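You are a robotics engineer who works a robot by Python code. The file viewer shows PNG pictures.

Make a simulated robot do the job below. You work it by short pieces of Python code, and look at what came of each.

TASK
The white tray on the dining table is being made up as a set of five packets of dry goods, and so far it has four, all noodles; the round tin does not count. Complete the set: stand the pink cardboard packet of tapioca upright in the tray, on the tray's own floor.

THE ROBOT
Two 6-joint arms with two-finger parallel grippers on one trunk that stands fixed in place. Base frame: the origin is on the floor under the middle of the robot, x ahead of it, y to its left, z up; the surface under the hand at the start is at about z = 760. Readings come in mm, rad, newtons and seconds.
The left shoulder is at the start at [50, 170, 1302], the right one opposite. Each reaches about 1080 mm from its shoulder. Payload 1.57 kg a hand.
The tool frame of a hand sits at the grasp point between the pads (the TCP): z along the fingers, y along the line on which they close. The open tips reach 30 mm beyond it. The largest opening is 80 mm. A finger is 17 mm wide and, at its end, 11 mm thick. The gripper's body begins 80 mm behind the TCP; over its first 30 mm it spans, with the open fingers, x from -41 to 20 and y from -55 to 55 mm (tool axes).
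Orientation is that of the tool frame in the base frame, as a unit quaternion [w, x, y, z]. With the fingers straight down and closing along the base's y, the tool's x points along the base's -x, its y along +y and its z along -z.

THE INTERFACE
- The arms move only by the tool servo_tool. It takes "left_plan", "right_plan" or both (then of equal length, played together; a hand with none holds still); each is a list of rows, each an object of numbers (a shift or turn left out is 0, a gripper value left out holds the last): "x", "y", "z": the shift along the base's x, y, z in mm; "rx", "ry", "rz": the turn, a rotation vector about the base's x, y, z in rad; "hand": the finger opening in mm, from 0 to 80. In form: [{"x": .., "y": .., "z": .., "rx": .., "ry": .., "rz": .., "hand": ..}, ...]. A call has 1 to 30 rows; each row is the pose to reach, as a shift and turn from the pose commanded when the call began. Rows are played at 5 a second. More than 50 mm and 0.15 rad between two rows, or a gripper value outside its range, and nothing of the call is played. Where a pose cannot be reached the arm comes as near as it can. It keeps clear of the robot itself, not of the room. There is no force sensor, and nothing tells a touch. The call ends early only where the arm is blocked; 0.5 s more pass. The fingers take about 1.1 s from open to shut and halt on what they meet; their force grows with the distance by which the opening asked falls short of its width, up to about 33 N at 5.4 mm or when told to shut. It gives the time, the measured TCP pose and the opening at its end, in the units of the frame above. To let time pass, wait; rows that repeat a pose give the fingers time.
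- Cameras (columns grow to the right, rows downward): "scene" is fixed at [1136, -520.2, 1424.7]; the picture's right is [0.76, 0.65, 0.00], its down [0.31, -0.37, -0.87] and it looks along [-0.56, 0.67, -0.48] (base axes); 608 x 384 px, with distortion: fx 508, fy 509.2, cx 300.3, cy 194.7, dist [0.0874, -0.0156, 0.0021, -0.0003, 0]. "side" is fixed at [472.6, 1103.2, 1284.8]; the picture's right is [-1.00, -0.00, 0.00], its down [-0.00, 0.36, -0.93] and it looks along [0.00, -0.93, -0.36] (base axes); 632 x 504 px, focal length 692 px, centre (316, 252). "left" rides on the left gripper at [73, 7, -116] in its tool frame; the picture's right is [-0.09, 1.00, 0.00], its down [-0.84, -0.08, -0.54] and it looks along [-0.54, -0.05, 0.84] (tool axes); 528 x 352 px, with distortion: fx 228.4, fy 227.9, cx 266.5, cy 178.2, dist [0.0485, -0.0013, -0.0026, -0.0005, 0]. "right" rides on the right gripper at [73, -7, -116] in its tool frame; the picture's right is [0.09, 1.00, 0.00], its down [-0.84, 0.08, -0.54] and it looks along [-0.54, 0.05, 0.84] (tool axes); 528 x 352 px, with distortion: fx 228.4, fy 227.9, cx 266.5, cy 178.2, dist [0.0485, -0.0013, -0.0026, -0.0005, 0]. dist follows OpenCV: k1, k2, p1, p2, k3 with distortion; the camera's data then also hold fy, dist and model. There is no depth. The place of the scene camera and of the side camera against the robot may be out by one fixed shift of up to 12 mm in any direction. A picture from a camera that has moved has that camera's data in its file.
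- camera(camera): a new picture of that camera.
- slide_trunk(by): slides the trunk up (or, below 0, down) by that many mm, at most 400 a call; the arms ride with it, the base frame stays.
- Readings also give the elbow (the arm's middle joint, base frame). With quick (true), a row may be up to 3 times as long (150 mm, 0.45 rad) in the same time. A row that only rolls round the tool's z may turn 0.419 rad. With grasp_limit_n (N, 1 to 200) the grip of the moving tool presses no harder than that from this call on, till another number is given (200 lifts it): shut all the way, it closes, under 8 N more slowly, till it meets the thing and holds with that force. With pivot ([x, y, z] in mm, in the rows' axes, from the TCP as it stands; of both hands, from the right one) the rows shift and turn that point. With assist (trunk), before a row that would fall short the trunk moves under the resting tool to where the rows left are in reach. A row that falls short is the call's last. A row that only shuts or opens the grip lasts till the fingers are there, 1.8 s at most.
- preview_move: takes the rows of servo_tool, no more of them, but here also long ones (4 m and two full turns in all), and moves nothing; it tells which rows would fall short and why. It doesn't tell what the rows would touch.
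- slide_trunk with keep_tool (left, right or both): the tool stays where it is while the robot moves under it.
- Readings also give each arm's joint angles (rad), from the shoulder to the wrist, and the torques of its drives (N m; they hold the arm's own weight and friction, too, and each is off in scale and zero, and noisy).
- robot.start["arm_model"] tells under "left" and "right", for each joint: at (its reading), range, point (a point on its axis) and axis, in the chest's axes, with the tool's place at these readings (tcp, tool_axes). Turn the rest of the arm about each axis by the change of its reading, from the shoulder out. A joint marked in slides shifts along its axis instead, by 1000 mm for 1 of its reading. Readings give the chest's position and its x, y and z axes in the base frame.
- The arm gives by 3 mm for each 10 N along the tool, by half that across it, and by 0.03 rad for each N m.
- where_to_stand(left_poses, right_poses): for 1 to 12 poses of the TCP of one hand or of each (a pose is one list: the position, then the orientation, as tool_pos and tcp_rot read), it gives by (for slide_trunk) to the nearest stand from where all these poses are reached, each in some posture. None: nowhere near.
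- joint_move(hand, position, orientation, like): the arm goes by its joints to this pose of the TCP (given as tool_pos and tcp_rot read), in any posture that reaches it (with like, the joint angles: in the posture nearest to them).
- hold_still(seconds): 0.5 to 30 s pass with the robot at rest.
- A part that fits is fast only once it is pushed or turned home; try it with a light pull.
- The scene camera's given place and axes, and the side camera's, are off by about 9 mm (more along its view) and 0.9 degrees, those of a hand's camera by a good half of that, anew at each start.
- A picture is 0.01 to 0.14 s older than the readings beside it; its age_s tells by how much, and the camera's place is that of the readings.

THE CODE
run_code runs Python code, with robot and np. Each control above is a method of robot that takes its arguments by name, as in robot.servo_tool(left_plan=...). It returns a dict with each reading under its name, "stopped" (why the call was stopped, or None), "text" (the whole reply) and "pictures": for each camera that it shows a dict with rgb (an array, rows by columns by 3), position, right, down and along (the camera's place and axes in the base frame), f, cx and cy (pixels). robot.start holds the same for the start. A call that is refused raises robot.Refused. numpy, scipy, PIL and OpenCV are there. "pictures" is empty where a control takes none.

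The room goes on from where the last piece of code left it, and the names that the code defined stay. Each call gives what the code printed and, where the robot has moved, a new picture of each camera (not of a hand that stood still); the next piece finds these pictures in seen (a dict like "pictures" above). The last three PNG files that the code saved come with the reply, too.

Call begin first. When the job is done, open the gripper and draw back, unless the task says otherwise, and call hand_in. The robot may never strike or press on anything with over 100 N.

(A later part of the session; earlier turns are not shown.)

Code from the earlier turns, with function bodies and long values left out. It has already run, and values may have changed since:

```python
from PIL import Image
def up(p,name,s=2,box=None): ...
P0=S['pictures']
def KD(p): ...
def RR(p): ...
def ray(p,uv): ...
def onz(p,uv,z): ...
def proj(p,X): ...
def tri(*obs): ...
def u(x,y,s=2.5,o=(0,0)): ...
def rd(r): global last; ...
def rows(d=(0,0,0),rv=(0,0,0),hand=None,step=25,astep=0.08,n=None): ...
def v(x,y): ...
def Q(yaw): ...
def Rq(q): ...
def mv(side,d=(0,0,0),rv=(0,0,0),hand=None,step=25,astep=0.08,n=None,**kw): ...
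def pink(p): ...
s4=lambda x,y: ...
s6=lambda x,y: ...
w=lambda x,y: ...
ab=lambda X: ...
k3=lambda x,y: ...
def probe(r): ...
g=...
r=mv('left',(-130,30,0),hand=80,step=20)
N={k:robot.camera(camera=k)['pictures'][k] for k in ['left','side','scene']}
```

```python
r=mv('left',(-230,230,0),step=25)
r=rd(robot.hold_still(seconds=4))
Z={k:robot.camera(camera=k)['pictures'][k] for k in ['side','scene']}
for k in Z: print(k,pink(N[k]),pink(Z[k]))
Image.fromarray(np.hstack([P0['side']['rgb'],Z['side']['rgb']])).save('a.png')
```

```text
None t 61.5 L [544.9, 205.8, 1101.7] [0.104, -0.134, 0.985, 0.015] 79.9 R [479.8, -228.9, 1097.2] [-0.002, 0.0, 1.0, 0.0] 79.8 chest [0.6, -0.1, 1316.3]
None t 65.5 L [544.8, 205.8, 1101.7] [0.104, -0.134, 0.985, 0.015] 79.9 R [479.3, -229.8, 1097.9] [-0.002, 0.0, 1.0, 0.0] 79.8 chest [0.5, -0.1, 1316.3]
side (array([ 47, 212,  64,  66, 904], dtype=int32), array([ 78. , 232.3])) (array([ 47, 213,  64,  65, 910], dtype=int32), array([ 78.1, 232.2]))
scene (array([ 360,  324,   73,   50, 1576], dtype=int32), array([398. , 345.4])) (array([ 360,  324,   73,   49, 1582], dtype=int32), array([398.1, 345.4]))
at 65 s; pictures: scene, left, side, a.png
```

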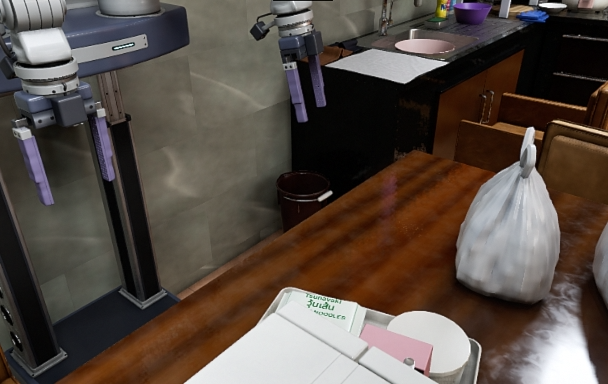

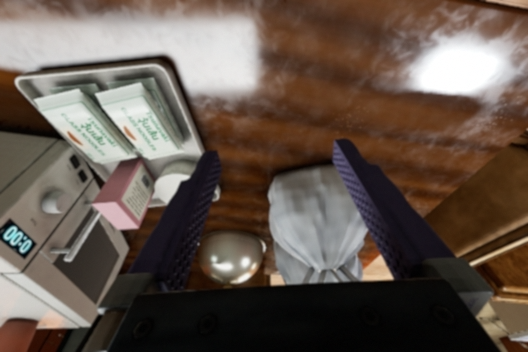

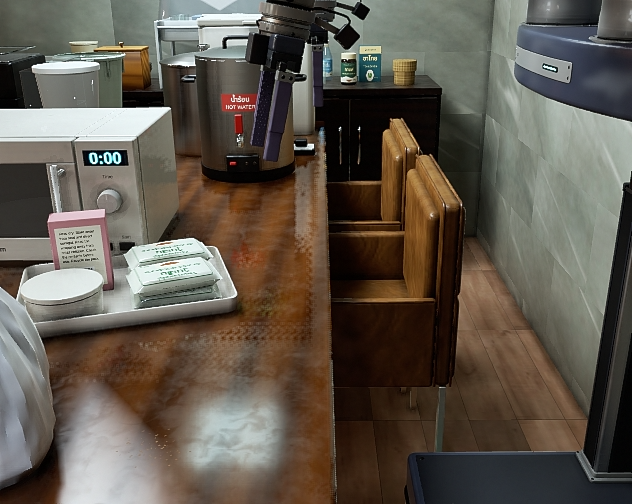

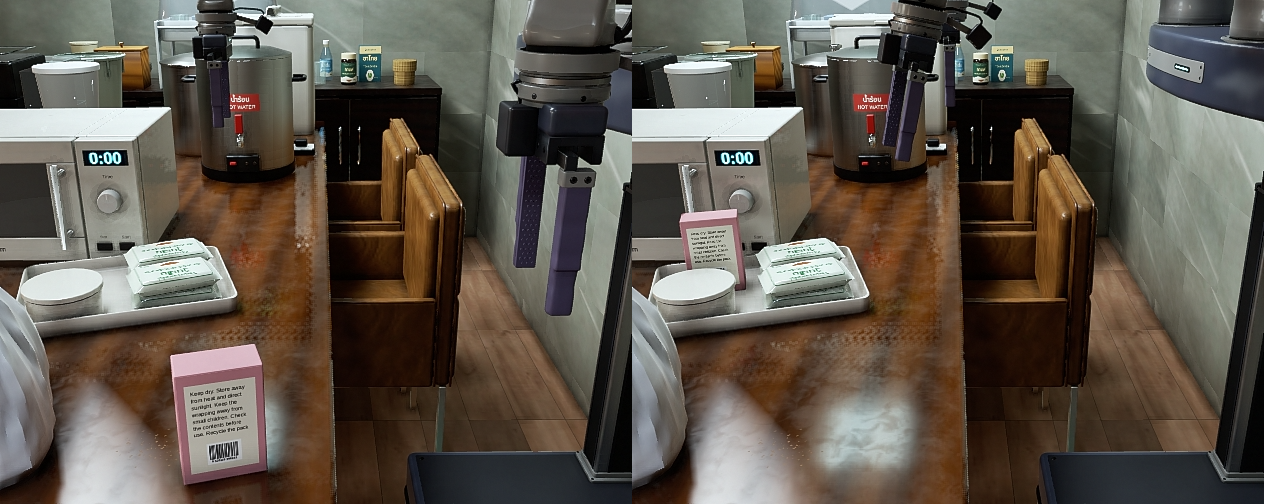

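Request:
hand_in()

```text
Handed in.
```

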